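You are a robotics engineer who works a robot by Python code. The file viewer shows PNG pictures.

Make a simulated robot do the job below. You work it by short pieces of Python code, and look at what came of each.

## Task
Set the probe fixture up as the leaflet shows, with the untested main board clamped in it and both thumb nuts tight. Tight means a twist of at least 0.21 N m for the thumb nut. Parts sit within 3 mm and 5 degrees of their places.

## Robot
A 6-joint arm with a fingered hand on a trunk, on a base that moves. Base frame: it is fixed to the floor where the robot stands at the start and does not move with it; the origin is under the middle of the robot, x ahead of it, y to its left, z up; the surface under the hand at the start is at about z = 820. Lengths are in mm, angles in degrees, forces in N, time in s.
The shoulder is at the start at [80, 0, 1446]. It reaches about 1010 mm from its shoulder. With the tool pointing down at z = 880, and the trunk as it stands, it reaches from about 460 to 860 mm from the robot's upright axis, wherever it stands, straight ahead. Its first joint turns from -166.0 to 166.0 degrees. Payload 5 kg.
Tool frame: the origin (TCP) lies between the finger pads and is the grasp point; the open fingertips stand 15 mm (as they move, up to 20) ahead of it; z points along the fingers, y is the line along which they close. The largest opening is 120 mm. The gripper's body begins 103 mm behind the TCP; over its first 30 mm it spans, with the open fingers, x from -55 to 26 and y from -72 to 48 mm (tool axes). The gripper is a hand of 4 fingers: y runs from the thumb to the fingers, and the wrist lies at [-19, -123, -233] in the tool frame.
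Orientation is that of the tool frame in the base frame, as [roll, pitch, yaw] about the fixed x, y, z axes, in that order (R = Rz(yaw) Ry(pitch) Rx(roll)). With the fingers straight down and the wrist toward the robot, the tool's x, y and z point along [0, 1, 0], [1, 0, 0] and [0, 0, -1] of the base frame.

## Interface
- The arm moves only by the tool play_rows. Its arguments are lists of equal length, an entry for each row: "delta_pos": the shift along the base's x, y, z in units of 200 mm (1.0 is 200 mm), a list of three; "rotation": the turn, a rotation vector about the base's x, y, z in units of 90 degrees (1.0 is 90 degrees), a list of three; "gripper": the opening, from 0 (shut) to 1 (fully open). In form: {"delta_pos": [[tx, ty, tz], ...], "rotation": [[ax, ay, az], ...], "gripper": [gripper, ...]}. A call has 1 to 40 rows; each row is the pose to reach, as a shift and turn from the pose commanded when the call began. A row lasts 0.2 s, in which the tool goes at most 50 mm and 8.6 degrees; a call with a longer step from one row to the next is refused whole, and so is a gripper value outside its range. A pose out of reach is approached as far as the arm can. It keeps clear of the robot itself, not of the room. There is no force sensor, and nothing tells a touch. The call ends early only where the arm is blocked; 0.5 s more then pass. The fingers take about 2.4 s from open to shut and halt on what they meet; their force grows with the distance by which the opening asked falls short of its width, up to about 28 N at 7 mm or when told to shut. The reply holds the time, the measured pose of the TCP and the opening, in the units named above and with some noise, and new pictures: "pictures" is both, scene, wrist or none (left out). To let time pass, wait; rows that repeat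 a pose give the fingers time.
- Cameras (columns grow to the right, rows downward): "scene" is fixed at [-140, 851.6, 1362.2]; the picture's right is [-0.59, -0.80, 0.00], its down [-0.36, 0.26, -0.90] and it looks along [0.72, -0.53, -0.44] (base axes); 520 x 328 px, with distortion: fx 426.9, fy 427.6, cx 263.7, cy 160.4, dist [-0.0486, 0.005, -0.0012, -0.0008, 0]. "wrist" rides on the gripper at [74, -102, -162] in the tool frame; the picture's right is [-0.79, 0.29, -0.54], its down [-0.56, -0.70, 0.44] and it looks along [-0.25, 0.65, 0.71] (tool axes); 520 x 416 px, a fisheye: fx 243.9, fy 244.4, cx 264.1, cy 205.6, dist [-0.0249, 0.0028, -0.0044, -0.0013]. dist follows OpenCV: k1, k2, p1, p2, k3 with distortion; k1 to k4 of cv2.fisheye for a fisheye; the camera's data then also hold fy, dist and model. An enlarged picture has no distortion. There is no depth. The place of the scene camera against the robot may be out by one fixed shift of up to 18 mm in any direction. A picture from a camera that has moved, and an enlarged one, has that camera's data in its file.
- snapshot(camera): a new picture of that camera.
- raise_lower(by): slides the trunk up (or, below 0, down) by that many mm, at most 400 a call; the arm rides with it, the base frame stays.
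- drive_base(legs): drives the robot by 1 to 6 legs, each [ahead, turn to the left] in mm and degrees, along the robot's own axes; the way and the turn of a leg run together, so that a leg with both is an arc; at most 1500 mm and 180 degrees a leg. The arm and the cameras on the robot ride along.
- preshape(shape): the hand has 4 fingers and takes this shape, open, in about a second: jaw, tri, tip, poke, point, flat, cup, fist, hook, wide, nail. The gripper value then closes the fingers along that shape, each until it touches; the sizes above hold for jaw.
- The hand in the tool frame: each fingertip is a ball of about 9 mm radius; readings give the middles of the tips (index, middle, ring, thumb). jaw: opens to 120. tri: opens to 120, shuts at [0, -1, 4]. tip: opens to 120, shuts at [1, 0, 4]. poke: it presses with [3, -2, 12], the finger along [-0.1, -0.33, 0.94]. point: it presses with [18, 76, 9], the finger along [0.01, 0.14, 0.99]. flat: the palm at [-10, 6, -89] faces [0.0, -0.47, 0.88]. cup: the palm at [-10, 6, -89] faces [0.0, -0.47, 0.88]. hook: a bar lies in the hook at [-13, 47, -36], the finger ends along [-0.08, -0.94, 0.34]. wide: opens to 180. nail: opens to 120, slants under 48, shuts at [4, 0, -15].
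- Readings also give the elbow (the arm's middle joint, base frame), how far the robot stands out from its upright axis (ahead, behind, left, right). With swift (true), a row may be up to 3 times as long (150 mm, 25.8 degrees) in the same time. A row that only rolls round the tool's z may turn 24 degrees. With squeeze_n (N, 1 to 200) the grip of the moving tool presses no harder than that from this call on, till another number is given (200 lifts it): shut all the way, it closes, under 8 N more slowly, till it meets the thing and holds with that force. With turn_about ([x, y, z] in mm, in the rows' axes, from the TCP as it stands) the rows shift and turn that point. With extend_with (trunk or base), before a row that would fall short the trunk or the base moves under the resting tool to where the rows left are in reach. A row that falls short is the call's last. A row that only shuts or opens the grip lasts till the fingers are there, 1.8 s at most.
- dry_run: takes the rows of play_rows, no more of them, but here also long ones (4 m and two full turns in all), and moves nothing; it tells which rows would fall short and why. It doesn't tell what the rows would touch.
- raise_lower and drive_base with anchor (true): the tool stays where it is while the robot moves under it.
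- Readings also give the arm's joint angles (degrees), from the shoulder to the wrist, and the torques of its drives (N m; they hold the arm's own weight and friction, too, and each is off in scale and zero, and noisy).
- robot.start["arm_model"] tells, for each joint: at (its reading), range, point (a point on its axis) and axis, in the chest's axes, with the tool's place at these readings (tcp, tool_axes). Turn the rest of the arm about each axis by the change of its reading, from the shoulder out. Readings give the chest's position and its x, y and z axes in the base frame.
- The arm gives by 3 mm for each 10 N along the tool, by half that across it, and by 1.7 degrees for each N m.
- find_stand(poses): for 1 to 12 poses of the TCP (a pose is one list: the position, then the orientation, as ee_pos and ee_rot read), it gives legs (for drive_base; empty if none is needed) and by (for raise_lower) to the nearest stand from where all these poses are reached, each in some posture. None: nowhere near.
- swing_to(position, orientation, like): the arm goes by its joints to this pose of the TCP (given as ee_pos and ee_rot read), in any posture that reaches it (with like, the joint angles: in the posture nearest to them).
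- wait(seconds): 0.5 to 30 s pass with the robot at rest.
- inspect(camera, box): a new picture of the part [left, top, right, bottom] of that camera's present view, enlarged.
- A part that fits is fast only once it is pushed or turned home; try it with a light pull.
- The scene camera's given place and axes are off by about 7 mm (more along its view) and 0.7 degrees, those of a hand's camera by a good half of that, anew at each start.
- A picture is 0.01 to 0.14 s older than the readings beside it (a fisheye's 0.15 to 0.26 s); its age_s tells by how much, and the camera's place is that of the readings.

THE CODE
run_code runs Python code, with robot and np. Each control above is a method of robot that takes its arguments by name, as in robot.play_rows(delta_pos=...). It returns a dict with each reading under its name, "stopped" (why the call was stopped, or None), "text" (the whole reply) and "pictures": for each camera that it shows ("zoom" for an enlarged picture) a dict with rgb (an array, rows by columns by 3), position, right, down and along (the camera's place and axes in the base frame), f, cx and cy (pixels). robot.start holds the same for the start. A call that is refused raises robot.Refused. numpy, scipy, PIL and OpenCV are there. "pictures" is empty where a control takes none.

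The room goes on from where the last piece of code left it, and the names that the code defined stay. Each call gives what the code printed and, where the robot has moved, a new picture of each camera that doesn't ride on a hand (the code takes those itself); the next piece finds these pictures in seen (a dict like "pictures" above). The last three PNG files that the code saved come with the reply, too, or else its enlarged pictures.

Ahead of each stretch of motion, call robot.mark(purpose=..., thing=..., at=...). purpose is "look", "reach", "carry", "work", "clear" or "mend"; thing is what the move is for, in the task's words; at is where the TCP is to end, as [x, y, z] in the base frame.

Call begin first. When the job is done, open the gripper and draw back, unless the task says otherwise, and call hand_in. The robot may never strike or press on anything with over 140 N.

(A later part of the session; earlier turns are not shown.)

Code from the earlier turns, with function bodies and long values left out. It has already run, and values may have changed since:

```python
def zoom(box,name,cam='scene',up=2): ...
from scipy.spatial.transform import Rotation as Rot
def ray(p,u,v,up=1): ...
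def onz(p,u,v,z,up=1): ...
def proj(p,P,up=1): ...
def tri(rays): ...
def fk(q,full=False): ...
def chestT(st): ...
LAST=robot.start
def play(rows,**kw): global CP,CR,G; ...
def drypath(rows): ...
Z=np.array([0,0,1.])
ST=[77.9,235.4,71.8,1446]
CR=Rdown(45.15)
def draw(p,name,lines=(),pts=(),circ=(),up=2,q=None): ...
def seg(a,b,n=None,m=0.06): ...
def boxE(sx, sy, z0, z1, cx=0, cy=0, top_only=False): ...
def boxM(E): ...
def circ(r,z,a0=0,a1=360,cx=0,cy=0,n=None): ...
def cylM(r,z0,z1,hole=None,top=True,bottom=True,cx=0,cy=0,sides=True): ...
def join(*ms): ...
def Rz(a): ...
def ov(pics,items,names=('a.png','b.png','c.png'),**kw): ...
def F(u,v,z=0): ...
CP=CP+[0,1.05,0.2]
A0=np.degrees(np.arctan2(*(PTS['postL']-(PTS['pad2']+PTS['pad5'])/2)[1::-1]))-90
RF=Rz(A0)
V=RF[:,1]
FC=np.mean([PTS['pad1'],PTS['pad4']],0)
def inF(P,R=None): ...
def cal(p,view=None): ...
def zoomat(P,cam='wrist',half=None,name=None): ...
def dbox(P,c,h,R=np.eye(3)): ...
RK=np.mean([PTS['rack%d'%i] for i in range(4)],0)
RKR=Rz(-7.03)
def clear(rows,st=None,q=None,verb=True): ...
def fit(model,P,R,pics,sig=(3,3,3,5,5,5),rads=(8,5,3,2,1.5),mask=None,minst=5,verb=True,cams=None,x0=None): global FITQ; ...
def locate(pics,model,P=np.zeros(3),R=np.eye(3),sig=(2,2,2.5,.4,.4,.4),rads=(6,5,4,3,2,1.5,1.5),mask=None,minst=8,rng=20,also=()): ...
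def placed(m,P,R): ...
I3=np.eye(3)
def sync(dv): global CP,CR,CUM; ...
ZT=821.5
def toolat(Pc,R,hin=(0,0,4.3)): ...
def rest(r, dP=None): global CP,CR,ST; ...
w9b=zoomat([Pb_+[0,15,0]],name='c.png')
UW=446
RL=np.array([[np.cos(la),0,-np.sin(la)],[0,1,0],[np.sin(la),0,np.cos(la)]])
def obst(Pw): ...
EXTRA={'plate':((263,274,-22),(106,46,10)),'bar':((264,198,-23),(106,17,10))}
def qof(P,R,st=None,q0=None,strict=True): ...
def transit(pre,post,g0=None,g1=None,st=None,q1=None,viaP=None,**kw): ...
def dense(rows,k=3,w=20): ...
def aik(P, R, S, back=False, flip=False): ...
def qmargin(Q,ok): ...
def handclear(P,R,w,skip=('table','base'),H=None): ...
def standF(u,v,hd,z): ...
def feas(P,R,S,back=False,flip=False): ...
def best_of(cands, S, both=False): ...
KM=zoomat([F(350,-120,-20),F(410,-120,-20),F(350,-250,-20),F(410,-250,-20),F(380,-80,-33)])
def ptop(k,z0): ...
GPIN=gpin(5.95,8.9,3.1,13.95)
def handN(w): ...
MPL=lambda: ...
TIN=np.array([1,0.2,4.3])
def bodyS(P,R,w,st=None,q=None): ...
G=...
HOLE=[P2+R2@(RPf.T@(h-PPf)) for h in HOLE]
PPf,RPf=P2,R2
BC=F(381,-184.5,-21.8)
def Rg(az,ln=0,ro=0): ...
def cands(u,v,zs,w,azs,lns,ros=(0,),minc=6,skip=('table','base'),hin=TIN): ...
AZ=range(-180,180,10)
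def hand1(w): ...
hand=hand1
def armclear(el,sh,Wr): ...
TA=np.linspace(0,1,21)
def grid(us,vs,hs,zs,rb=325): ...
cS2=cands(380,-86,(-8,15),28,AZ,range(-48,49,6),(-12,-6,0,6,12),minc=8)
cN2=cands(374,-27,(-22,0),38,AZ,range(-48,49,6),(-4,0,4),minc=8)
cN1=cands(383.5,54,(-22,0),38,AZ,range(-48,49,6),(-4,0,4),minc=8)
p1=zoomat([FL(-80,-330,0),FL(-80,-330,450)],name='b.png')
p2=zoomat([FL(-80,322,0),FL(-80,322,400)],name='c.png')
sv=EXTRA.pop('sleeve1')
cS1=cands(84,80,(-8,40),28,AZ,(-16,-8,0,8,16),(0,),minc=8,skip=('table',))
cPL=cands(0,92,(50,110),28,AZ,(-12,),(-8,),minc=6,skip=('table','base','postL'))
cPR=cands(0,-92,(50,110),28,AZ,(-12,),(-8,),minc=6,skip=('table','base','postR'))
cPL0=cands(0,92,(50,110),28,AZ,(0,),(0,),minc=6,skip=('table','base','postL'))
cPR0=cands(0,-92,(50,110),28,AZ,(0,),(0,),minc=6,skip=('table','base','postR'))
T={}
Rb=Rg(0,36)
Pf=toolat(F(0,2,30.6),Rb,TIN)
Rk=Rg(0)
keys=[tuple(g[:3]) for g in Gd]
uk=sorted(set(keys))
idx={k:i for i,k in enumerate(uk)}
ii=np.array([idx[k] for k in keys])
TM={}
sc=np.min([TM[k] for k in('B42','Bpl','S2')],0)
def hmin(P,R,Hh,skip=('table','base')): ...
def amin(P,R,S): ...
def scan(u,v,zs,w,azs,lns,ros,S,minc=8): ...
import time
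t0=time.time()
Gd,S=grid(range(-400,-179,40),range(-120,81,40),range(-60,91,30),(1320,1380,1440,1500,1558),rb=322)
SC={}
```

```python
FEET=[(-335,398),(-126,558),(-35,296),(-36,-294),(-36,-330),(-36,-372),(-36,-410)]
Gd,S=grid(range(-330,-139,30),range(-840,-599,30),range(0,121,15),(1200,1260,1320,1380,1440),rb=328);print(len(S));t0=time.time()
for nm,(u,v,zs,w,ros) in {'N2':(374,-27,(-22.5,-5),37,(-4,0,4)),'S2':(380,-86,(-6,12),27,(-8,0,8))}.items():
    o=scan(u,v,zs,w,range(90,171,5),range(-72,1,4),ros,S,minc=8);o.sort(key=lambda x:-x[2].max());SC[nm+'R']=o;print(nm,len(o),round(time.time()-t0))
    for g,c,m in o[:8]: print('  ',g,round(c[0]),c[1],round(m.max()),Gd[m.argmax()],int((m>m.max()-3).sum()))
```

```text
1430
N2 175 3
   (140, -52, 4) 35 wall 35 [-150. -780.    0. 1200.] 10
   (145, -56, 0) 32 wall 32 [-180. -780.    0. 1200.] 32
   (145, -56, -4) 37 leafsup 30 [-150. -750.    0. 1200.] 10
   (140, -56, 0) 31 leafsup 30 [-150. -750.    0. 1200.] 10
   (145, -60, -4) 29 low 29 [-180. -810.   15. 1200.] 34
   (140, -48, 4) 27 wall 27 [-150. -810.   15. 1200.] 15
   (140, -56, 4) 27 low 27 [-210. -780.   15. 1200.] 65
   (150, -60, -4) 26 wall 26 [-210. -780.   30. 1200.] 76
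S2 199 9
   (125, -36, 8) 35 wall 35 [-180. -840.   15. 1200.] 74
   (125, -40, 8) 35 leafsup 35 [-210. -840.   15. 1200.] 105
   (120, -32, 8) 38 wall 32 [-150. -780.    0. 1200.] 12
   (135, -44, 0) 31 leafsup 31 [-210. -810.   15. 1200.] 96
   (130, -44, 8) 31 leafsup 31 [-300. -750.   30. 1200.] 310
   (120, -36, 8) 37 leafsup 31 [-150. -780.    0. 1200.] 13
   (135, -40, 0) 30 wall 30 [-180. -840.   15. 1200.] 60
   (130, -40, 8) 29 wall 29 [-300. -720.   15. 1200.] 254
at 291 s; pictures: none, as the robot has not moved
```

```python
Gd,S=grid(range(-300,-159,20),range(-820,-659,20),range(0,76,15),(1140,1200,1260,1320,1380),rb=330);print(len(S))
def posem(ps): return np.min([amin(P,R,S) for P,R in ps],0)
T={}
Rb=Rg(0,35);Pb=toolat(BC,Rb,TIN);T['B']=posem([(P,Rb) for P in (Pb,Pb+25*Z,Pb+40*Z-90*V,Pb+70*Z-190*V)])
Pf=toolat(F(0,2,30.6),Rb,TIN);T['Bpl']=posem([(P,Rb) for P in (Pf,Pf+80*Z)])
R=Rg(135,-44,0);T['S2']=posem([(toolat(F(380,-86,z),R,TIN),R) for z in (-6,30)])
T['S2pl']=np.max([posem([(toolat(F(0,-92,z),Rg(a,-44),TIN),Rg(a,-44)) for z in (50,115)]) for a in range(60,181,15)],0)
R=Rg(147,-56,0);T['N2']=posem([(toolat(F(374,-27,z),R,TIN),R) for z in (-22,20)])
T['S1']=np.max([posem(ps) for l,ps in cS1],0);T['PL']=np.max([posem(ps) for l,ps in cPL0],0)
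keys=[tuple(g[:3]) for g in Gd];uk=sorted(set(keys));idx={k:i for i,k in enumerate(uk)};ii=np.array([idx[k] for k in keys])
sc=np.min([T[k] for k in('B','Bpl','S2','S2pl','N2','S1','PL')],0)
for i in np.argsort(-sc)[:25]: print(Gd[i].astype(int),' '.join('%s %d'%(k,T[k][i]) for k in T))
```

```text
1610
[-180 -720   45 1320] B 11 Bpl 46 S2 18 S2pl 45 N2 11 S1 90 PL 66
[-200 -720   30 1320] B 10 Bpl 49 S2 18 S2pl 50 N2 10 S1 88 PL 72
[-200 -700   30 1320] B 12 Bpl 47 S2 17 S2pl 44 N2 10 S1 89 PL 66
[-200 -700   15 1320] B 9 Bpl 49 S2 18 S2pl 50 N2 12 S1 90 PL 72
[-180 -740   45 1320] B 9 Bpl 49 S2 19 S2pl 52 N2 12 S1 87 PL 73
[-180 -720   30 1320] B 9 Bpl 47 S2 20 S2pl 51 N2 15 S1 92 PL 71
[-160 -720   30 1380] B 8 Bpl 59 S2 19 S2pl 70 N2 12 S1 74 PL 85
[-160 -720   30 1320] B 8 Bpl 45 S2 22 S2pl 51 N2 19 S1 92 PL 70
[-200 -720   45 1320] B 12 Bpl 48 S2 16 S2pl 45 N2 7 S1 92 PL 68
[-200 -700    0 1320] B 7 Bpl 51 S2 20 S2pl 52 N2 11 S1 73 PL 79
[-180 -740   30 1320] B 6 Bpl 51 S2 21 S2pl 55 N2 15 S1 75 PL 79
[-200 -700   45 1320] B 14 Bpl 46 S2 14 S2pl 39 N2 6 S1 86 PL 61
[-180 -720   15 1320] B 6 Bpl 50 S2 21 S2pl 55 N2 17 S1 77 PL 78
[-220 -700   30 1320] B 12 Bpl 49 S2 15 S2pl 44 N2 5 S1 91 PL 67
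[-160 -740   30 1320] B 5 Bpl 48 S2 23 S2pl 54 N2 20 S1 79 PL 78
[-160 -720   15 1320] B 4 Bpl 48 S2 24 S2pl 53 N2 22 S1 81 PL 77
[-180 -720    0 1320] B 3 Bpl 53 S2 23 S2pl 52 N2 16 S1 56 PL 73
[-200 -720   60 1320] B 14 Bpl 49 S2 13 S2pl 42 N2 3 S1 89 PL 65
[-160 -760   30 1320] B 2 Bpl 52 S2 24 S2pl 57 N2 20 S1 59 PL 75
[-160 -740   15 1320] B 2 Bpl 51 S2 24 S2pl 56 N2 22 S1 61 PL 76
[-200 -700   60 1320] B 16 Bpl 46 S2 11 S2pl 40 N2 2 S1 84 PL 59
[-220 -700   45 1320] B 14 Bpl 48 S2 12 S2pl 42 N2 2 S1 88 PL 63
[-160 -720    0 1320] B 1 Bpl 51 S2 25 S2pl 51 N2 23 S1 61 PL 73
[-260 -680   30 1260] B 1 Bpl 9 S2 12 S2pl 21 N2 2 S1 74 PL 50
[-240 -720   45 1260] B 1 Bpl 19 S2 14 S2pl 23 N2 4 S1 80 PL 57
at 291 s; pictures: none, as the robot has not moved
```

```python
def why(P,R,st):
    Q,ok,el,sh,Wr=aik(P,R,[st]);
    if not ok[0]: return 'FAR'
    A=el[0]*(1-TA)[:,None]+Wr*TA[:,None];o=obst(A);rad=70*(1-TA)+40*TA;c={k:((o[k]-rad).min(),(o[k]-rad).argmin()) for k in('leaf','wall','leafsup','table','leaf2','postR','postL')};k=min(c,key=lambda k:c[k][0])
    return '%s %d@%d q%s'%(k,c[k][0],c[k][1],Q[0][[0,1,3,4,5,6]].round().astype(int))
for s in ((-190,-730,30),(-230,-720,30)):
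  for z in (1200,1260,1320,1380,1440):
    st=standF(*s,z);print(s,z);print('   B',why(Pb,Rb,st),'| out',why(Pb+70*Z-190*V,Rb,st),'| pl',why(Pf,Rb,st))
    R=Rg(135,-44);R2=Rg(147,-56);print('   S2',why(toolat(F(380,-86,-6),R,TIN),R,st),'| N2',why(toolat(F(374,-27,-22),R2,TIN),R2,st))
```

```text
(-190, -730, 30) 1200
   B table -38@0 q[-13  27  98  -4 -76  54] | out table -58@0 q[  7  21 123  11 -96  41] | pl table -12@0 q[-60  33  97 -37 -94  87]
   S2 leaf 36@15 q[ -10   43   71   41  -77 -106] | N2 wall 29@20 q[ -12   47   55   55  -68 -131]
(-190, -730, 30) 1260
   B table 9@0 q[-13  23  93  -5 -67  55] | out table -15@0 q[  7  15 119  11 -86  39] | pl table 30@0 q[-60  29  93 -37 -88  92]
   S2 leaf 32@15 q[ -10   41   65   43  -71 -111] | N2 leaf 27@12 q[ -12   47   45   59  -62 -140]
(-190, -730, 30) 1320
   B leaf 25@20 q[-13  21  86  -5 -58  56] | out leaf2 8@16 q[  7  10 114  11 -76  37] | pl table 78@0 q[-60  26  87 -38 -81  97]
   S2 leaf 28@15 q[ -10   40   57   46  -64 -118] | N2 leaf 17@12 q[ -12   51   26   66  -56 -155]
(-190, -730, 30) 1380
   B leaf 25@20 q[-13  20  77  -6 -48  57] | out leaf2 8@17 q[  7   7 108  12 -67  35] | pl table 131@0 q[-60  24  80 -39 -74 103]
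   S2 leaf 23@15 q[ -10   41   44   50  -57 -128] | N2 FAR
(-190, -730, 30) 1440
   B leaf 25@20 q[-13  21  66  -7 -38  59] | out leaf2 8@17 q[  7   5 100  13 -57  33] | pl postR 147@20 q[-60  23  71 -41 -66 110]
   S2 FAR | N2 FAR
(-230, -720, 30) 1200
   B table -26@0 q[ -9  29  93  -2 -74  51] | out table -46@0 q[ 10  24 117  13 -93  39] | pl table -16@0 q[-56  32  99 -35 -93  84]
   S2 leaf 30@15 q[  -8   47   63   44  -76 -110] | N2 leaf 24@12 q[  -9   52   44   58  -67 -138]
(-230, -720, 30) 1260
   B table 20@0 q[ -9  26  88  -2 -65  51] | out table -4@0 q[ 10  19 113  13 -84  37] | pl table 25@0 q[-56  28  95 -35 -86  89]
   S2 leaf 26@15 q[  -8   45   56   45  -70 -116] | N2 leaf 16@12 q[  -9   55   29   63  -61 -150]
(-230, -720, 30) 1320
   B leaf 25@20 q[ -9  24  81  -2 -56  52] | out leaf2 11@17 q[ 10  14 108  13 -75  34] | pl table 74@0 q[-56  25  89 -35 -79  94]
   S2 leaf 21@15 q[  -8   45   46   49  -63 -124] | N2 FAR
(-230, -720, 30) 1380
   B leaf 25@20 q[ -9  24  72  -2 -46  52] | out leaf2 11@17 q[ 10  11 102  14 -66  32] | pl table 127@0 q[-56  23  82 -37 -72  99]
   S2 leaf 15@15 q[  -8   49   28   55  -54 -138] | N2 FAR
(-230, -720, 30) 1440
   B leaf 25@20 q[ -9  25  60  -3 -35  53] | out leaf2 11@17 q[ 10  10  94  16 -56  29] | pl postR 147@20 q[-56  22  73 -39 -64 106]
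   S2 FAR | N2 FAR
at 291 s; pictures: none, as the robot has not moved
```

```python
EXTRA['next']=((150,-900,-10),(260,520,23))
stR=standF(-195,-725,30,1380);Rb=Rg(0,35);Ptr=toolat(F(190,-420,130),Rb,TIN);qt=qof(Ptr,Rb,stR);print('q travel',qt.round(),why(Ptr,Rb,stR))
def fkw(q,st):
    T_=chestT(st)@fk(q);return T_[:3,3],T_[:3,:3]
Pt0,Rt0=fkw(qt,ST);print(inF(Pt0),inF(fkw(qt,stR)[0]))
def drv(u,v,h,legs,n=12):
    out=[(u,v,h)]
    for d,t in legs:
        for i in range(n): u+=d/n*np.cos(np.radians(h+t/n/2));v+=d/n*np.sin(np.radians(h+t/n/2));h+=t/n;out.append((u,v,h))
    return np.array(out)
u0,v0=(RF.T@(np.r_[ST[:2],0]-FC))[:2];h0=LAST['robot x, y, heading'][2]-A0
from scipy.optimize import fsolve
def solve3(u0,v0,h0,tg,d3):
    f=lambda x:drv(u0,v0,h0,[(x[0],x[1]),(0,x[2]),(d3,0)])[-1]-tg
    x=fsolve(f,[-860,20,-60]);return [[float(x[0]),float(x[1])],[0.,float(x[2])],[float(d3),0.]]
legs=solve3(u0,v0,h0,np.array([-195,-725,30]),235);print(legs);tr=drv(u0,v0,h0,legs)
print('base margin',min(np.hypot(tr[:,0]-a,tr[:,1]-b).min() for a,b in FEET))
worst={}
for u,v,h in tr:
    st=standF(u,v,h,1380);P,R=fkw(qt,st);S_=bodyS(P,R,120,st)
    for k,d in obst(S_[:,:3]).items(): worst[k]=min(worst.get(k,1e9),round(float((d-S_[:,3]).min())))
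print({k:v for k,v in worst.items() if v<120})
hand=handN
rows=transit([(CP+10*Z,CR,G,10),(CP+28*Z,CR,G,22)],[(Pt0,Rt0,G)],w=20,margin=35,q1=qt);print(len(rows),drypath(rows));b=clear(dense(rows,w=20))[0]
```

```text
q travel [ -0. -14.   0. 145.   5. -82.  44.] table 84@0 q[  0 -14 145   5 -82  44]
uvz [-271.58  489.82  194.45] uvz [ 189.8  -423.29  132.95]
[[-855.9023918923145, 23.338875473790395], [0.0, -67.59576910319129], [235.0, 0.0]]
base margin 352.8540774881928
{'table': 82, 'leaf2': 61, 'next': 55}
plan cost 418.2 lim 0.8 len 569.0 {'postL': 34.5, 'pinF3': 25.8}
16 every row is in reach
clear {'base': (22.9, 0, 0), 'plateF': (2.9, 0, 0), 'stopL': (28.6, 0, 4), 'pinF0': (18.4, 0, 49), 'pinF1': (13.9, 0, 6), 'pinF2': (13.8, 0, 54), 'pinF3': (0.6, 0, 15)} ikerr 0.0 qend [ -0. -14.   0. 145.   5. -82.  44.] J6 min -110.0
at 291 s; pictures: scene
```

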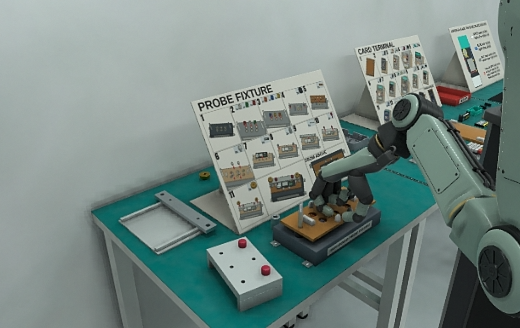

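```python
Ptr=toolat(F(240,-410,150),Rb,TIN);qt=qof(Ptr,Rb,stR);print('q travel',qt.round(),why(Ptr,Rb,stR));Pt0,Rt0=fkw(qt,ST);print(inF(Pt0))
hand=hand1;worst={}
for u,v,h in tr:
    st=standF(u,v,h,1380);P,R=fkw(qt,st);S_=bodyS(P,R,120,st)
    for k,d in obst(S_[:,:3]).items(): worst[k]=min(worst.get(k,1e9),round(float((d-S_[:,3]).min())))
print({k:v for k,v in worst.items() if v<120})
hand=handN
rows=transit([(CP+10*Z,CR,G,10),(CP+28*Z,CR,G,22)],[(Pt0,Rt0,G)],w=20,margin=35,q1=qt);t=drypath(rows);print(len(rows),t);b=clear(dense(rows,w=20))[0]
if 'every' in t and b.get('postL',(99,))[0]>20 and min(worst.values())>30:
    robot.mark(purpose='reach',thing='main board',at=[float(x) for x in Pb]);play(rows)
    w=robot.snapshot(camera='wrist')['pictures']['wrist'];draw(w,'a.png')
```

```text
q travel [  3.  -4.   0. 140.   8. -87.  42.] table 79@0 q[  3  -4 140   8 -87  42]
uvz [-242.62  531.79  214.45]
{'table': 78, 'leaf2': 44, 'next': 32}
plan cost 443.0 lim 0.2 len 598.0 {'postL': 34.6, 'pinF3': 27.7}
17 every row is in reach
clear {'base': (22.8, 0, 0), 'plateF': (2.8, 0, 0), 'stopL': (28.5, 0, 4), 'pinF0': (18.4, 0, 49), 'pinF1': (13.9, 0, 6), 'pinF2': (13.7, 0, 54), 'pinF3': (0.6, 0, 15)} ikerr 0.0 qend [  3.  -4.   0. 140.   8. -87.  42.] J6 min -109.0
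t 294.9 stop None pos [116.9, 768.9, 1068.0] err [-3.03  0.01 -1.24] rerr [-0.13 -0.15 -0.32] w 20.9
  q [2.9, -4.4, 0.0, 140.3, 7.4, -87.3, 42.3] tq [-2.0, 11.51, 0.89, 9.91, 0.21, 1.56, 0.05] chest [77.3, 235.8, 1439.9] tips [[3.6, 18.9, -14.3], [-11.4, -4.2, -56.0], [-33.1, -7.8, -66.7], [2.8, -19.6, -17.0]]
at 295 s; pictures: scene, a.png
```

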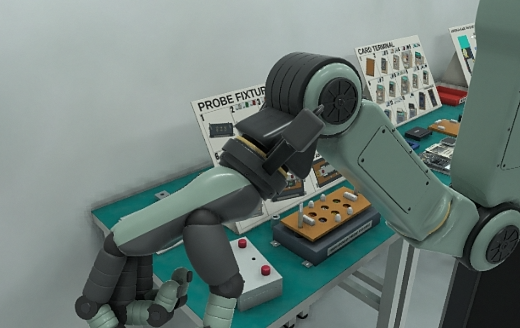

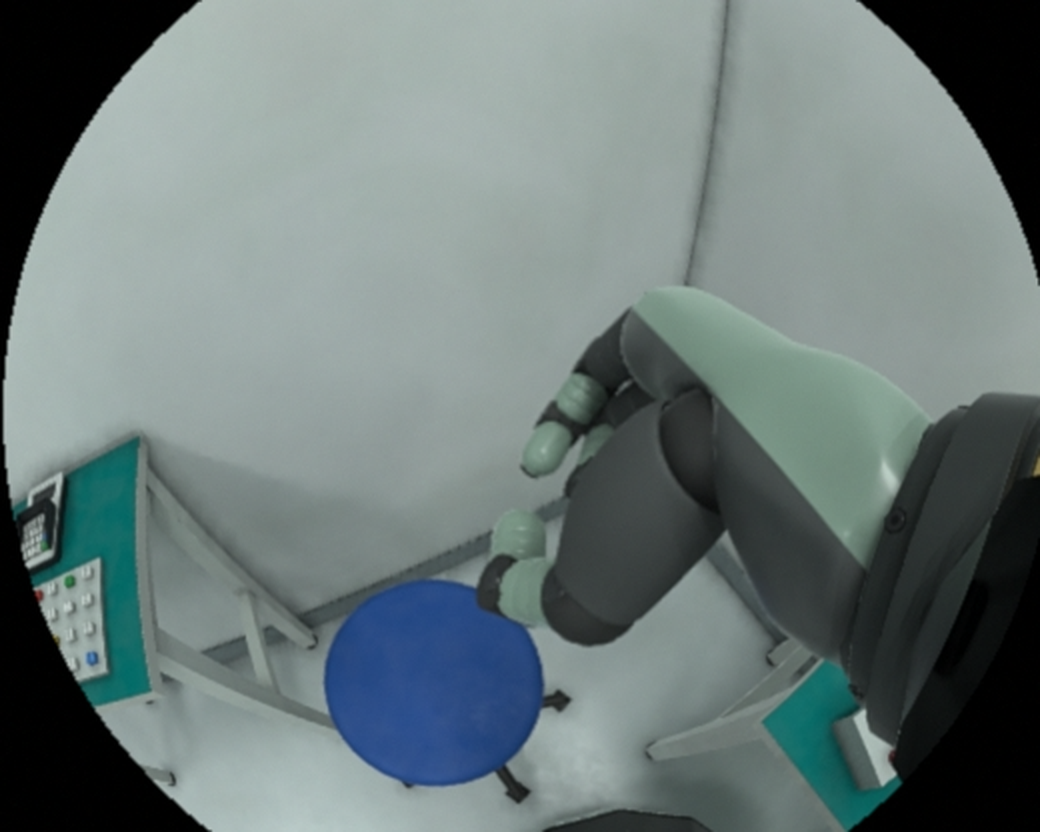

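```python
print(inF(onz(cal(w),140,437,820,2)),inF(onz(cal(w),158,692,820,2)))
r=robot.drive_base(legs=legs);print(r['text'][:400]);rest(r);print(inF(np.r_[ST[:2],0]),ST[2]-A0,inF(CP))
w=robot.snapshot(camera='wrist')['pictures']['wrist'];draw(w,'a.png')
```

```text
uvz [-635.61 1035.48  -34.79] uvz [-623.36  630.56  -34.79]
time_s: 304.9
ee_pos: [698.4, -121.6, 1069.3]
ee_rot: [179.8, -34.9, 95.9]
gripper_width: 20.9
shape: nail
fingertips: [[3.6, 18.9, -14.3], [-11.4, -4.2, -56.0], [-33.1, -7.8, -66.7], [2.8, -19.6, -17.0]]
joint angles: [3.1, -4.4, 0.0, 140.2, 7.7, -87.1, 42.2]
joint torques: [-2.4, 10.99, 0.82, 10.09, 0.17, 1.57, 0.12]
elbow: [367.6, -424.5, 1033.8]
trunk travel left (down, up): [-720.0, 120.0]
ro
t 304.9 stop None pos [698.4, -121.6, 1069.3] err [0. 0. 0.] rerr [0. 0. 0.] w 20.9
  q [3.1, -4.4, 0.0, 140.2, 7.7, -87.1, 42.2] tq [-2.4, 10.99, 0.82, 10.09, 0.17, 1.57, 0.12] chest [296.0, -475.8, 1441.3] tips [[3.6, 18.9, -14.3], [-11.4, -4.2, -56.0], [-33.1, -7.8, -66.7], [2.8, -19.6, -17.0]]
ST [ 296.  -475.8   35.8 1441.3]
uvz [-194.17 -724.36 -854.79] 30.00228800117427 uvz [ 242.19 -412.96  214.51]
at 305 s; pictures: scene, a.png
```

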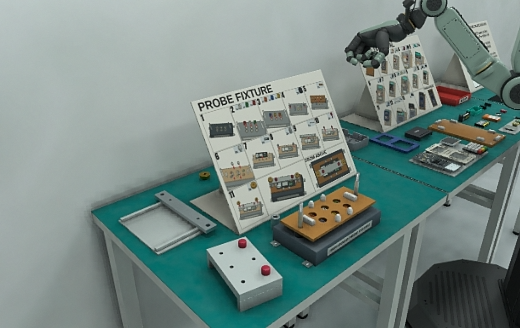

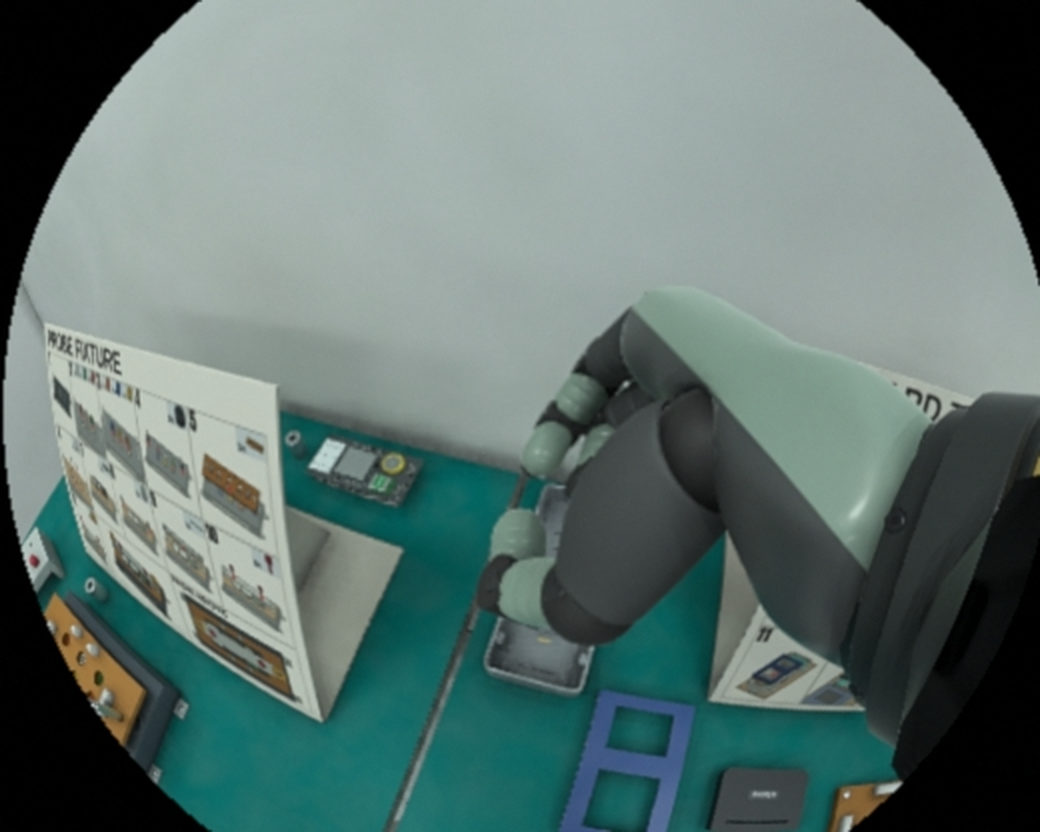

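```python
hand=hand1
A1=zoomat([F(40,-100,20),F(-40,-40,20),F(40,20,20)]);A2=zoomat([F(351,-248,-21),F(411,-248,-21),F(411,-121,-21),F(351,-121,-21),F(380,-86,0)]);A3=zoomat([F(122,-274,-33),F(310,-274,-33),F(264,-274,230)])
Mfix=join(MPL(),*[placed(GPIN,h,I3) for h in HOLE],placed(join(ptop('R',58.5)),FC,RF))
dv=locate([A1],Mfix,rng=25,minst=3,rads=(10,8,6,4,3,2,1.5),sig=(3,3,2,.3,.3,.4),also=[A2,A3])
LEAF=placed(boxM(boxE(300,426,-4,4)),F(195,-62,98),RF@RL)
ov([A1],[(Mfix,np.zeros(3),I3)]);BO=boxM(boxE(60,126,-1.6,0))
ov([A2],[(BO,F(381,-184.5,-21),RF),(cylM(10,0,33,hole=5.3),F(380,-86,-33.3),I3)],names=['b.png']);ov([A3],[(LEAF,np.zeros(3),I3)],names=['c.png'])
```

```text
tool true-cmd [ 2.95  3.02 -0.48 -0.19  0.1  -0.07] sd [0.49 0.46 1.1  0.07 0.12 0.05] n [1571] inl 0.94
at 305 s; pictures: a.png, b.png, c.png
```

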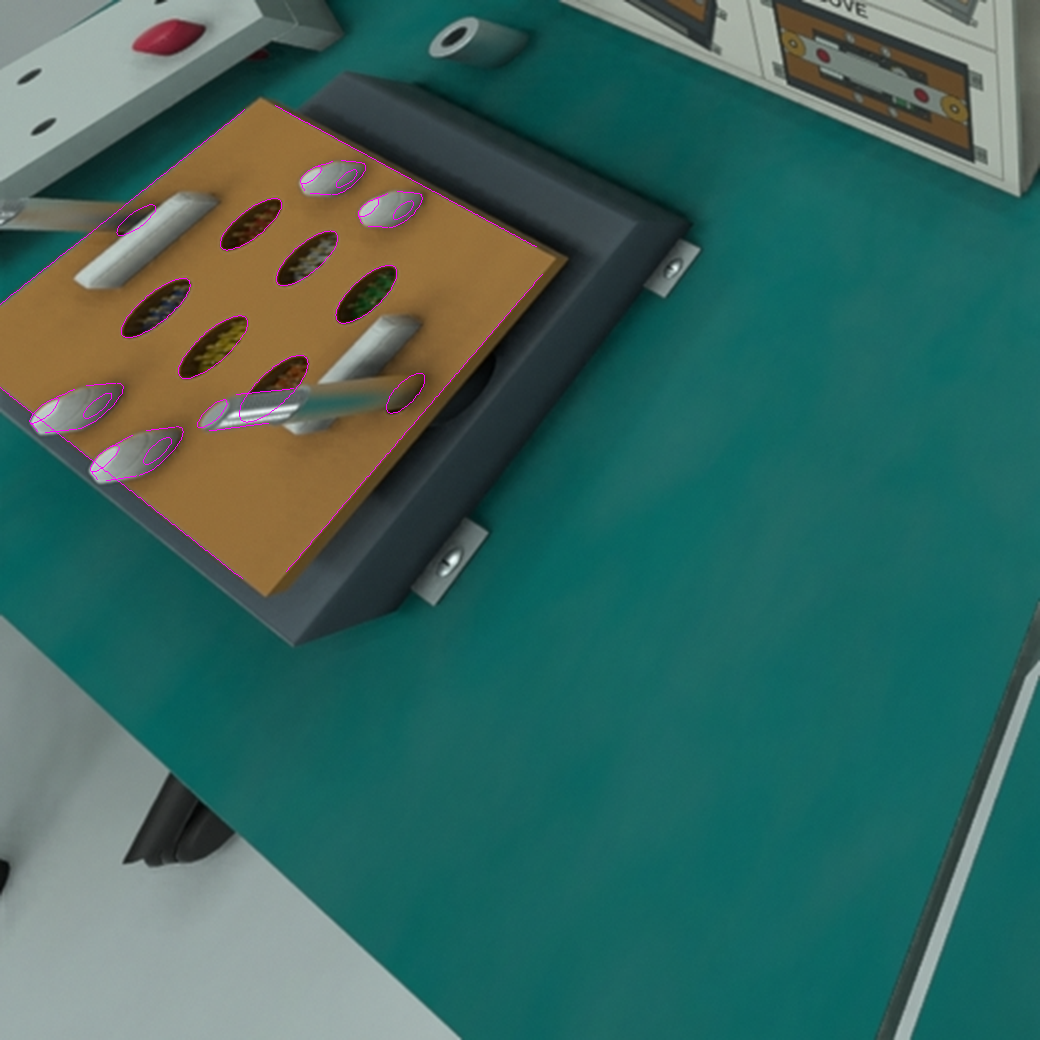

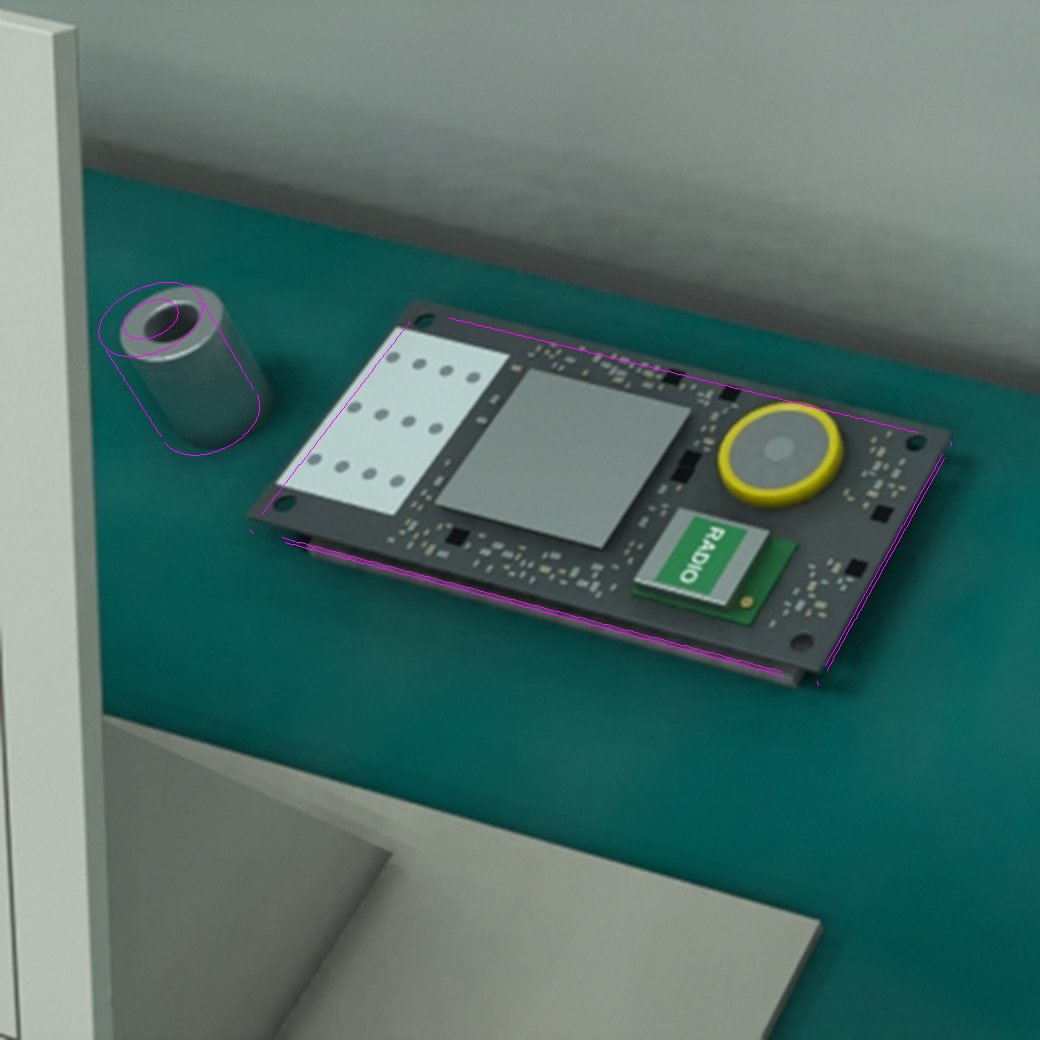

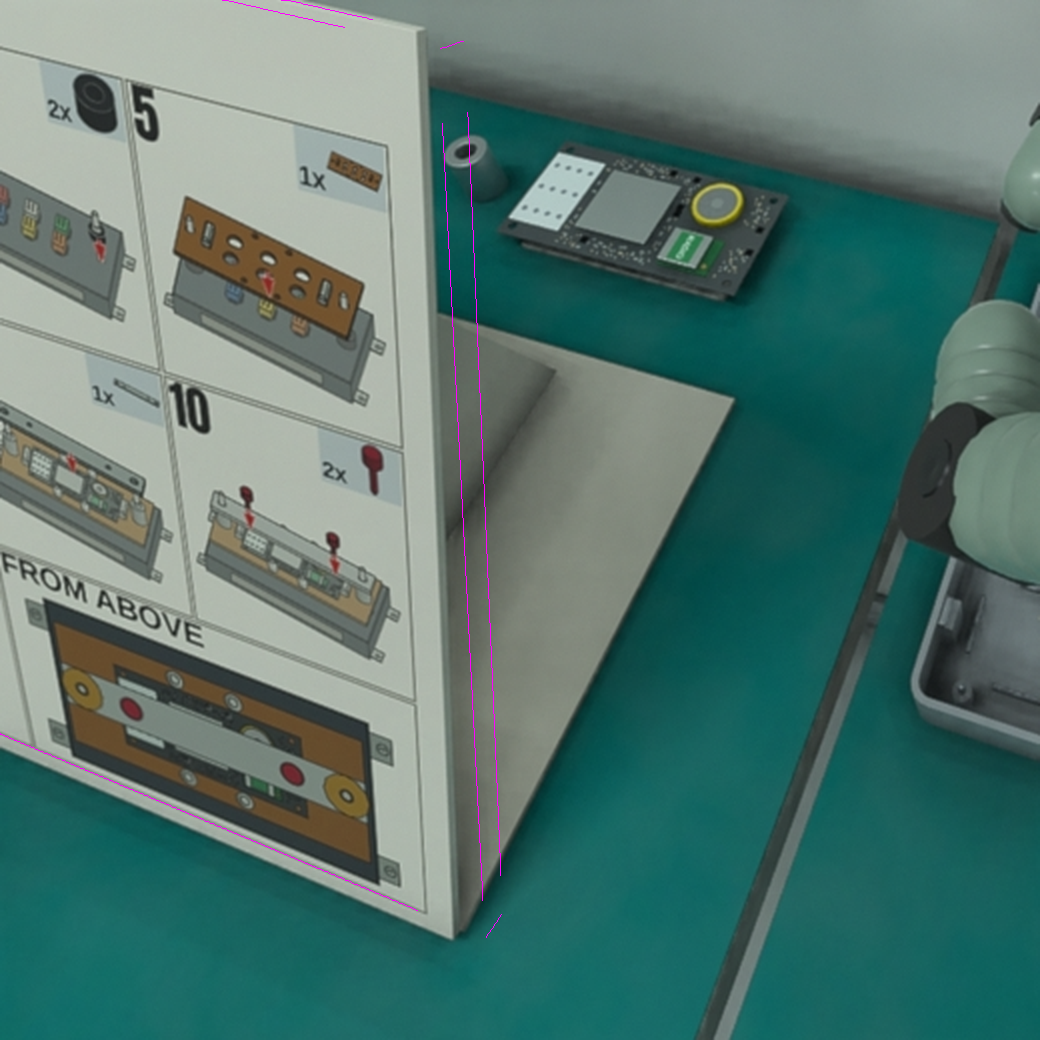

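```python
sync(dv)
S1=zoomat([F(264,-270,230)],'scene',name='a.png');S2_=zoomat([F(122,-265,-33)],'scene',name='b.png')
pa=((414,297),(951,431),(821,671),(248,513));pk=((233,547),(447,189),(778,344),(641,738));pw=((320,660),(433,284),(739,349),(677,738))
for a,b,c in zip(pa,pk,pw):
    P,e=tri([ray(cal(A2),*a,2),ray(cal(KM),*b,2),ray(cal(w9b),*c,2)]);print(inF(P),np.round(e,1))
Pbd,Rbd=fit(BO,F(383,-184,-20),RF,[A2],sig=(3,3,3,.3,.3,2),minst=3,rads=(10,8,6,4,3,2,1.5));print(inF(Pbd,Rbd))
ov([A2],[(BO,Pbd,Rbd)],names=['c.png'])
```

```text
uvz [ 411.72 -119.85  -19.21] [1.1 0.1 1. ]
uvz [ 410.76 -247.43  -18.93] [1.1 1.1 1.8]
uvz [ 351.38 -247.87  -19.1 ] [0.9 1.4 2. ]
uvz [ 352.05 -119.9   -19.23] [1.3 0.6 1.2]
fit d [-3.85 -3.52  5.34 -0.11 -0.57 -0.34] sd [0.47 0.63 0.97 0.21 0.23 0.15] n [672] inl 0.59
uvz [ 378.81 -187.11  -14.66] rot [-0.17 -0.55 -0.34]
at 305 s; pictures: a.png, b.png, c.png
```

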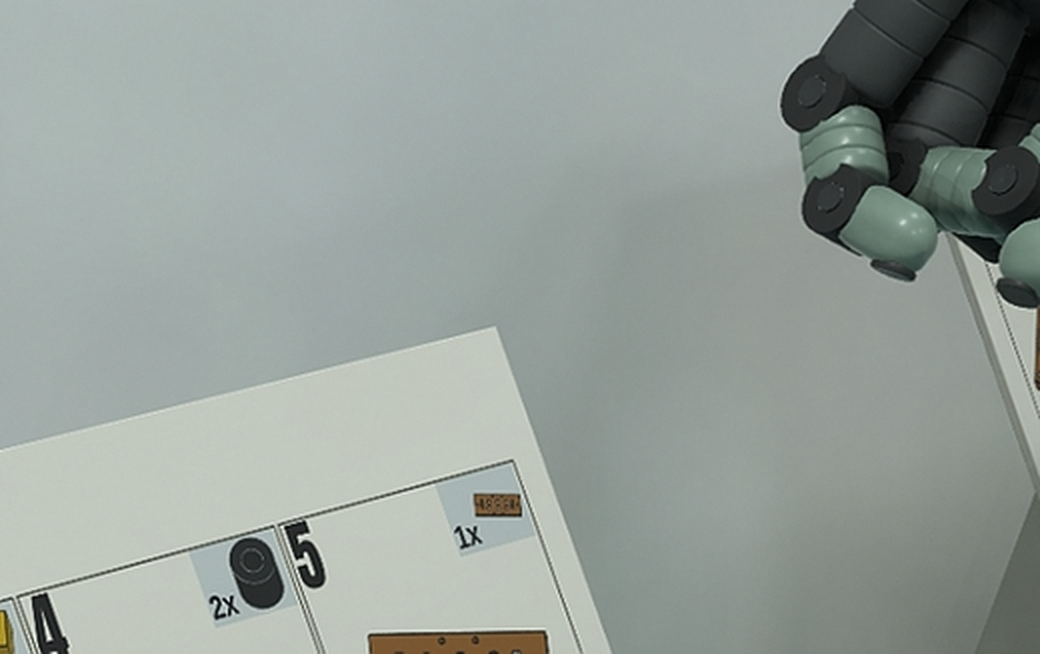

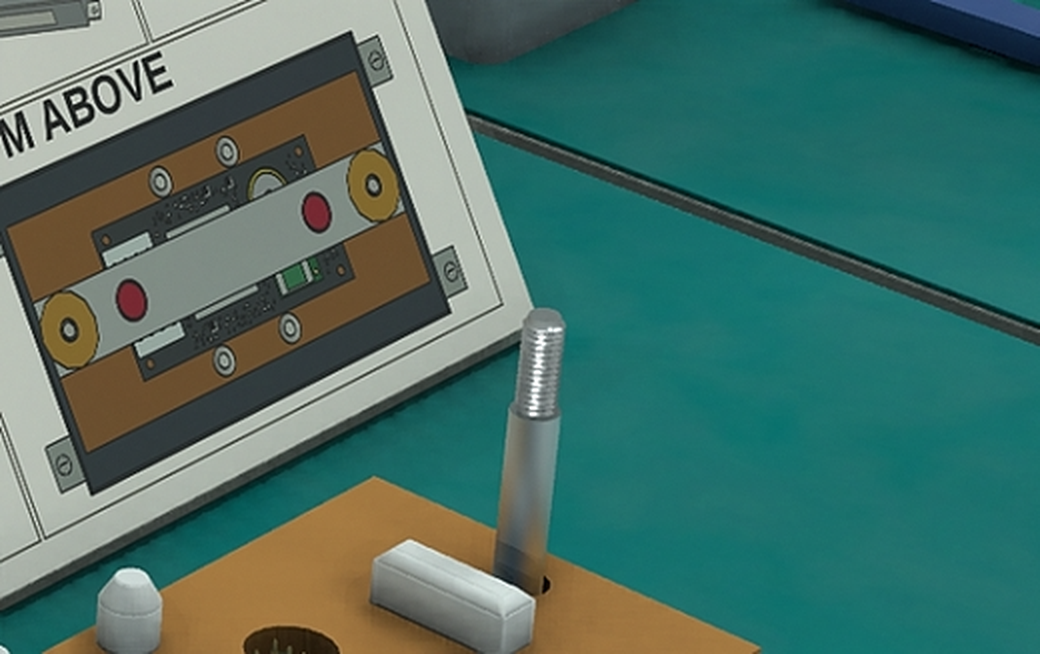

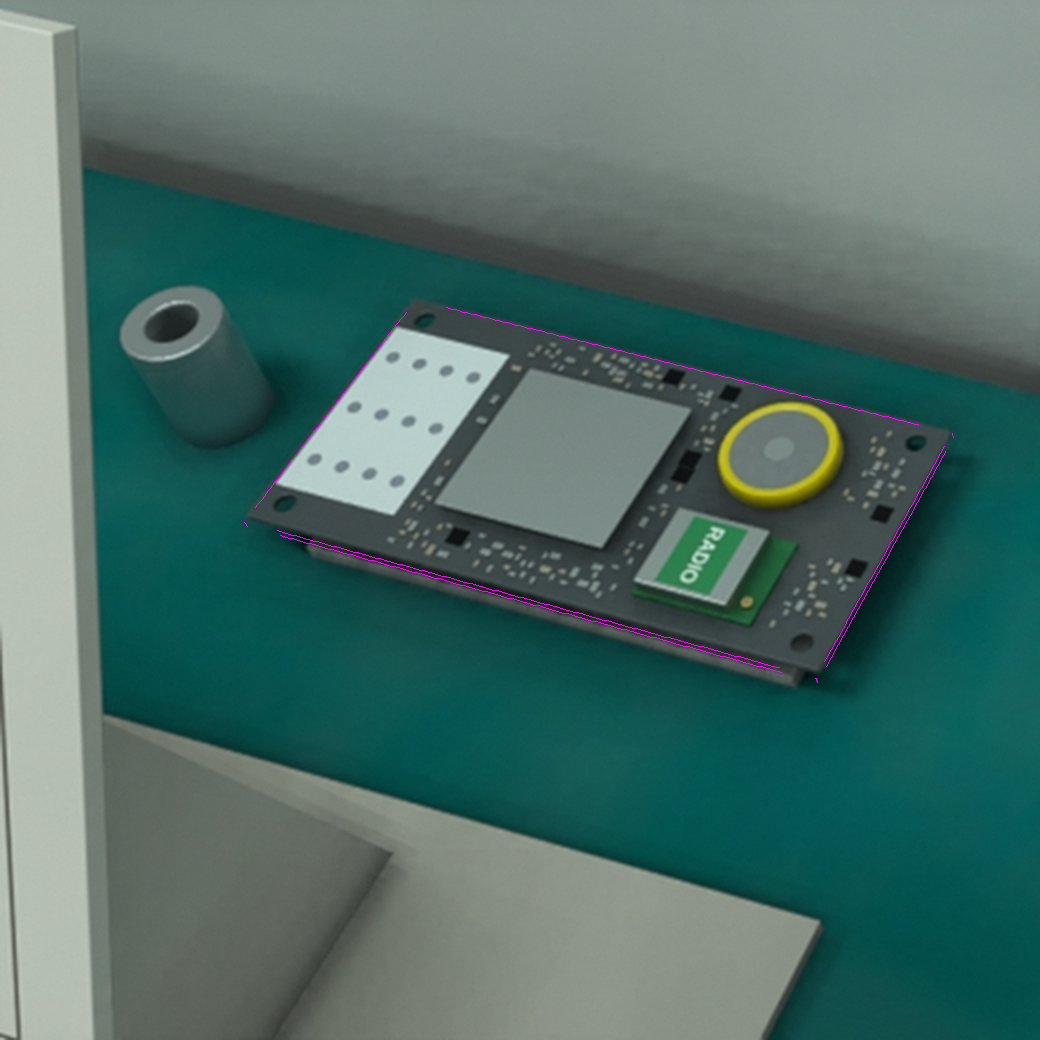

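```python
from scipy.optimize import least_squares
OB={'A':list(pa)+[(425,320),(917,443),(802,643),(285,503),(397,327),(509,356),(394,514),(275,485),(532,369),(691,408),(603,547),(437,503),(680,509),(769,531),(727,604),(635,581),(779,448)],
'K':list(pk)+[(279,541),(464,213),(748,346),(617,701),(295,567),(345,476),(625,607),(588,701),(388,446),(443,336),(665,440),(619,555),(612,366),(637,310),(739,358),(718,414),(512,278)],
'W':list(pw)+[(354,648),(452,301),(711,357),(651,713),(372,666),(396,574),(645,629),(629,722),(426,540),(456,424),(654,467),(632,585),(598,411),(608,357),(705,377),(696,433),(501,358)]}
PC_={'A':A2,'K':KM,'W':w9b};Q_={k:dict(cal(p)) for k,p in PC_.items()}
def camadj(q,x):
    q=dict(q);D=Rot.from_rotvec(np.radians(x[3:])).as_matrix();q['position']=np.array(q['position'])+x[:3]
    for k in('right','down','along'): q[k]=D@np.array(q[k])
    return q
X0=np.array([tri([ray(Q_[k],*OB[k][i],2) for k in 'AKW'])[0] for i in range(21)])
def res(x):
    X=x[:63].reshape(21,3);r=[]
    for j,k in enumerate('AKW'):
        c=x[63+6*j:69+6*j];r+=[((proj(camadj(Q_[k],c),X,2)-OB[k])/1.2).ravel(),c/[1.5,1.5,1.5,.25,.25,.25]]
    r.append((X[:12,2]-X[:12,2].mean())/0.15);return np.concatenate(r)
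o=least_squares(res,np.r_[X0.ravel(),np.zeros(18)],loss='soft_l1');X=(o.x[:63].reshape(21,3)-FC)@RF;c=X[:4].mean(0);d=X[0]+X[3]-X[1]-X[2];yaw=np.arctan2(-d[0],d[1])
print('centre',c,'yaw',np.degrees(yaw),'cam',o.x[63:].round(2));XB=(X-c)@Rz(np.degrees(yaw));print(XB.round(1).tolist())
print('leaf corner',inF(tri([ray(cal(S1),496,327,2),ray(cal(A3),416,32,2)])[0]),inF(onz(cal(A3),453,940,ZT+2.5,2)),'base corner',inF(onz(cal(A3),734,398,ZT+2,2)),'sup',inF(onz(cal(A3),556,371,ZT+2,2)))
print('table back edge',[inF(onz(cal(A2),*a,ZT,2)) for a in((85,168),(1035,392))],'housing',inF(onz(cal(A3),912,688,ZT+25,2)))
PS=zoomat([F(0,68,26)],'scene',name='a.png');PS2=zoomat([F(0,-68,26)],'scene',name='b.png')
```

```text
centre [ 381.34 -183.35  -19.85] yaw -0.30325467399824557 cam [-0.21  0.04 -0.05 -0.02  0.1   0.08 -0.57 -1.63  0.99  0.42 -0.25 -0.04  0.85  1.52 -0.91 -0.2   0.19  0.08]
[[29.9, 64.2, 0.0], [29.7, -63.5, 0.0], [-29.7, -64.4, -0.0], [-29.9, 63.7, -0.0], [24.9, 58.2, 0.0], [25.2, -58.2, 0.1], [-25.0, -58.2, 0.1], [-25.2, 58.1, -0.0], [21.3, 62.6, 0.1], [21.4, 35.1, 0.1], [-21.6, 34.9, 0.2], [-21.8, 62.3, 0.1], [18.0, 26.9, 2.6], [18.3, -10.6, 2.8], [-17.9, -11.2, 2.7], [-17.9, 26.6, 2.5], [-6.2, -22.2, 4.4], [-6.1, -41.9, 4.8], [-23.9, -42.3, 4.7], [-24.0, -22.4, 4.5], [13.3, -33.9, 4.5]]
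leaf corner uvz [ 266.43 -265.93  231.52] uvz [ 117.12 -265.93  -30.79] base corner uvz [ 310.76 -266.27  -31.29] sup uvz [ 300.07 -183.31  -31.29]
table back edge ['uvz [435.47 -11.43 -33.29]', 'uvz [ 436.31 -253.61  -33.29]'] housing uvz [ 221.01 -384.89   -8.29]
at 305 s; pictures: a.png, b.png
```

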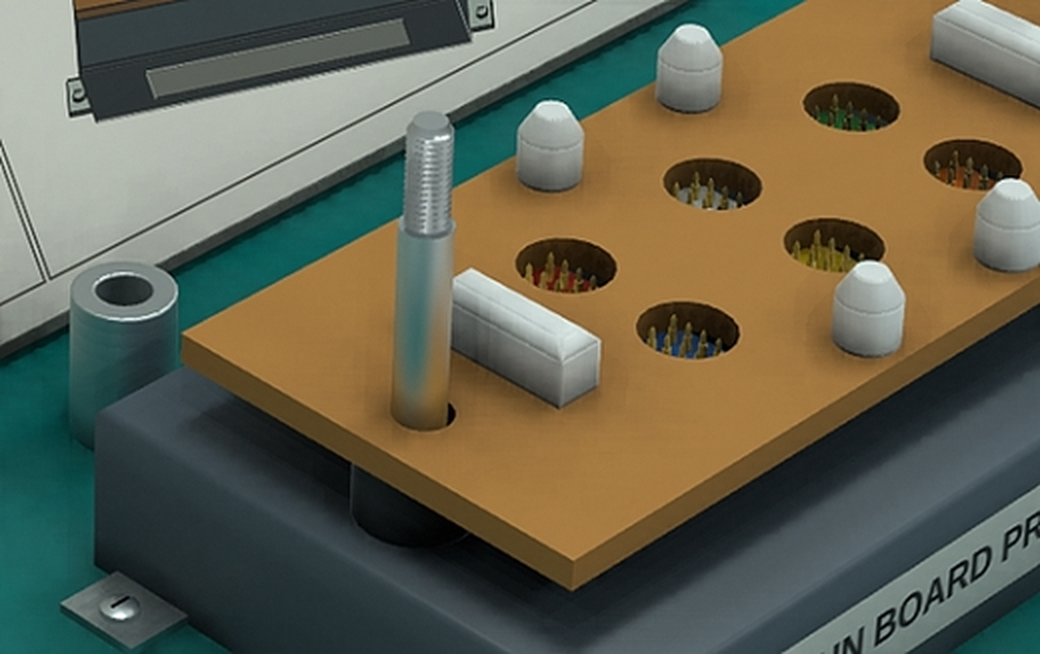

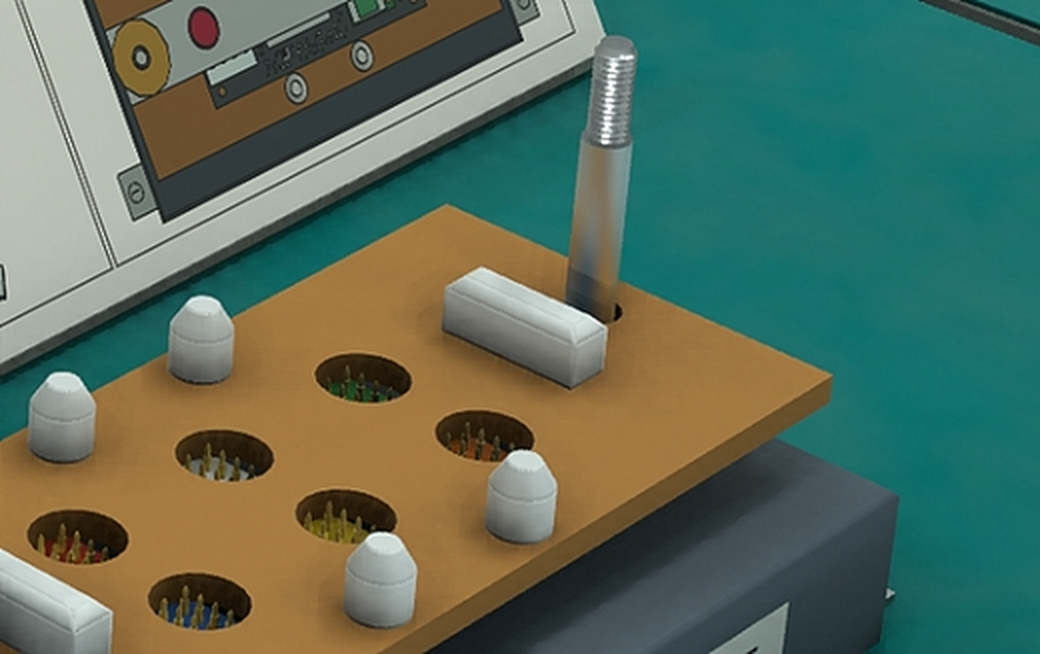

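```python
zp=FC[2]+20.1
print('stops',[inF(onz(cal(p),*a,zp,2)) for p,a in((PS,(560,407)),(PS,(598,386)),(PS2,(571,388)),(PS2,(603,372)),(PS2,(443,329)))],inF(PPf,RPf))
print(RL.round(3))
ta=np.radians(29.65);RL=np.array([[np.sin(ta),0,np.cos(ta)],[0,1,0],[np.cos(ta),0,-np.sin(ta)]])*np.sign(RL[0,2]);RL[:,0]=[np.sin(ta),0,np.cos(ta)];RL[:,2]=[np.cos(ta),0,-np.sin(ta)];RL[:,1]=np.cross(RL[:,2],RL[:,0])
LC=np.array([191.7,-58,100.2])+2*RL[:,2]
def obst(Pw):
    P=(Pw-FC)@RF;o={}
    o['leaf']=dbox(P,LC,np.array([151.5,208.5,2.5]),RL);o['wall']=UW-P[:,0]
    dl=-(P-LC)@RL[:,2];nb=np.array([0.975,0,0.22]);db=(P-np.array([300,0,-31]))@nb
    dv_=np.minimum(np.abs(P[:,1]+181),np.abs(P[:,1]-57))-3;din=np.maximum(dl,db);o['leafsup']=np.where(din>0,np.hypot(din,np.maximum(dv_,0)),dv_)
    for n,v in (('postL',92.2),('postR',-92.2)): o[n]=np.hypot(np.hypot(P[:,0],P[:,1]-v),np.maximum(P[:,2]-78,0))-4.5
    o['base']=dbox(P,np.array([0,0,-17]),np.array([60,110,17]));o['rack']=dbox(Pw,RK-[0,0,20],np.array([70,42,20]),RKR);o['table']=Pw[:,2]-ZT
    o['leaf2']=dbox(P,np.array([335,-810,100]),np.array([100,215,135]))
    for k,(c,h) in EXTRA.items(): o[k]=dbox(P,np.array(c),np.array(h))
    return o
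EXTRA['next']=((150,-900,-14),(260,520,19));EXTRA['sleeve2']=((381,-89,-16),(10,10,17));EXTRA['board']=((381.3,-183.4,-25),(30,64,9))
poly=lambda pts:[seg(pts[i],pts[(i+1)%len(pts)]) for i in range(len(pts))]
rect=lambda x0,x1,y0,y1,z:poly([(x1,y1,z),(x1,y0,z),(x0,y0,z),(x0,y1,z)])
BFE=rect(-21.5,21.5,35,62.5,0.1)+rect(-18,18,-11,26.8,2.65)+rect(-24,-6.1,-42.1,-22.3,4.6)+[circ(2.1,0,cx=a,cy=b) for a in(-25,25) for b in(-58.2,58.2)]
BOUT=boxM(boxE(59.8,128,-1.6,0));BRD=lambda cam:BFE+BOUT(cam)
Pbd,Rbd=fit(BRD,F(381.34,-183.35,-19.8),RF@Rz(-0.3),[A2],sig=(1,1,.3,.1,.1,1),minst=3,rads=(4,3,2,1.5));print(inF(Pbd,Rbd));ov([A2],[(BRD,Pbd,Rbd)],names=['a.png'])
for ln in (28,30,32,34,36):
    R=Rg(-0.3,ln);P=toolat(Pbd-0.8*Z+3*V,R,TIN);sv=EXTRA.pop('board');print(ln,{k:v for k,v in handclear(P,R,63,skip=()).items() if v<30},why(P,R,ST),why(P,R,ST[:3]+[1380]));EXTRA['board']=sv
    Hh=hand(63)[30:];print('    over board',round(float((obst(Hh[:,:3]@R.T+P)['board']-Hh[:,3]).min()),1))
```

```text
stops ['uvz [-14.77  72.98  20.1 ]', 'uvz [-15.01  63.52  20.1 ]', 'uvz [-15.   -66.25  20.1 ]', 'uvz [-15.59 -75.34  20.1 ]', 'uvz [ 14.64 -66.11  20.1 ]'] uvz [-0.11 -0.91 20.1 ] rot [-0.02 -0.03 89.92]
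[[ 0.47  0.   -0.88]
 [ 0.    1.    0.  ]
 [ 0.88  0.    0.47]]
fit d [-0.29  0.33  0.02  0.02 -0.    0.03] sd [0.14 0.19 0.27 0.08 0.1  0.12] n [829] inl 0.72
uvz [ 381.08 -182.99  -19.78] rot [ 0.02 -0.01 -0.27]
28 {'leaf': -2.1, 'wall': 2.8, 'leafsup': 2.0, 'table': 2.5} leaf 4@20 q[-15  23  65 -13 -45  60] leaf 4@20 q[-15  23  76 -11 -55  57]
    over board 11.0
30 {'leaf': 5.2, 'wall': 2.8, 'leafsup': 6.2, 'table': 2.5} leaf 11@20 q[-14  23  65 -11 -43  60] leaf 11@20 q[-14  22  76 -10 -53  57]
    over board 9.1
32 {'leaf': 8.8, 'wall': 2.8, 'leafsup': 11.3, 'table': 2.4} leaf 18@20 q[-13  22  65 -10 -41  59] leaf 18@20 q[-13  21  77  -8 -51  57]
    over board 7.1
34 {'leaf': 9.6, 'wall': 2.8, 'leafsup': 16.8, 'table': 2.4} leaf 25@20 q[-13  21  66  -8 -39  59] leaf 25@20 q[-13  21  77  -7 -49  57]
    over board 5.2
36 {'leaf': 10.4, 'wall': 2.8, 'leafsup': 22.7, 'table': 2.4} leaf 32@20 q[-12  21  66  -6 -37  58] leaf 32@20 q[-12  20  77  -5 -48  57]
    over board 3.1
at 305 s; pictures: a.png
```

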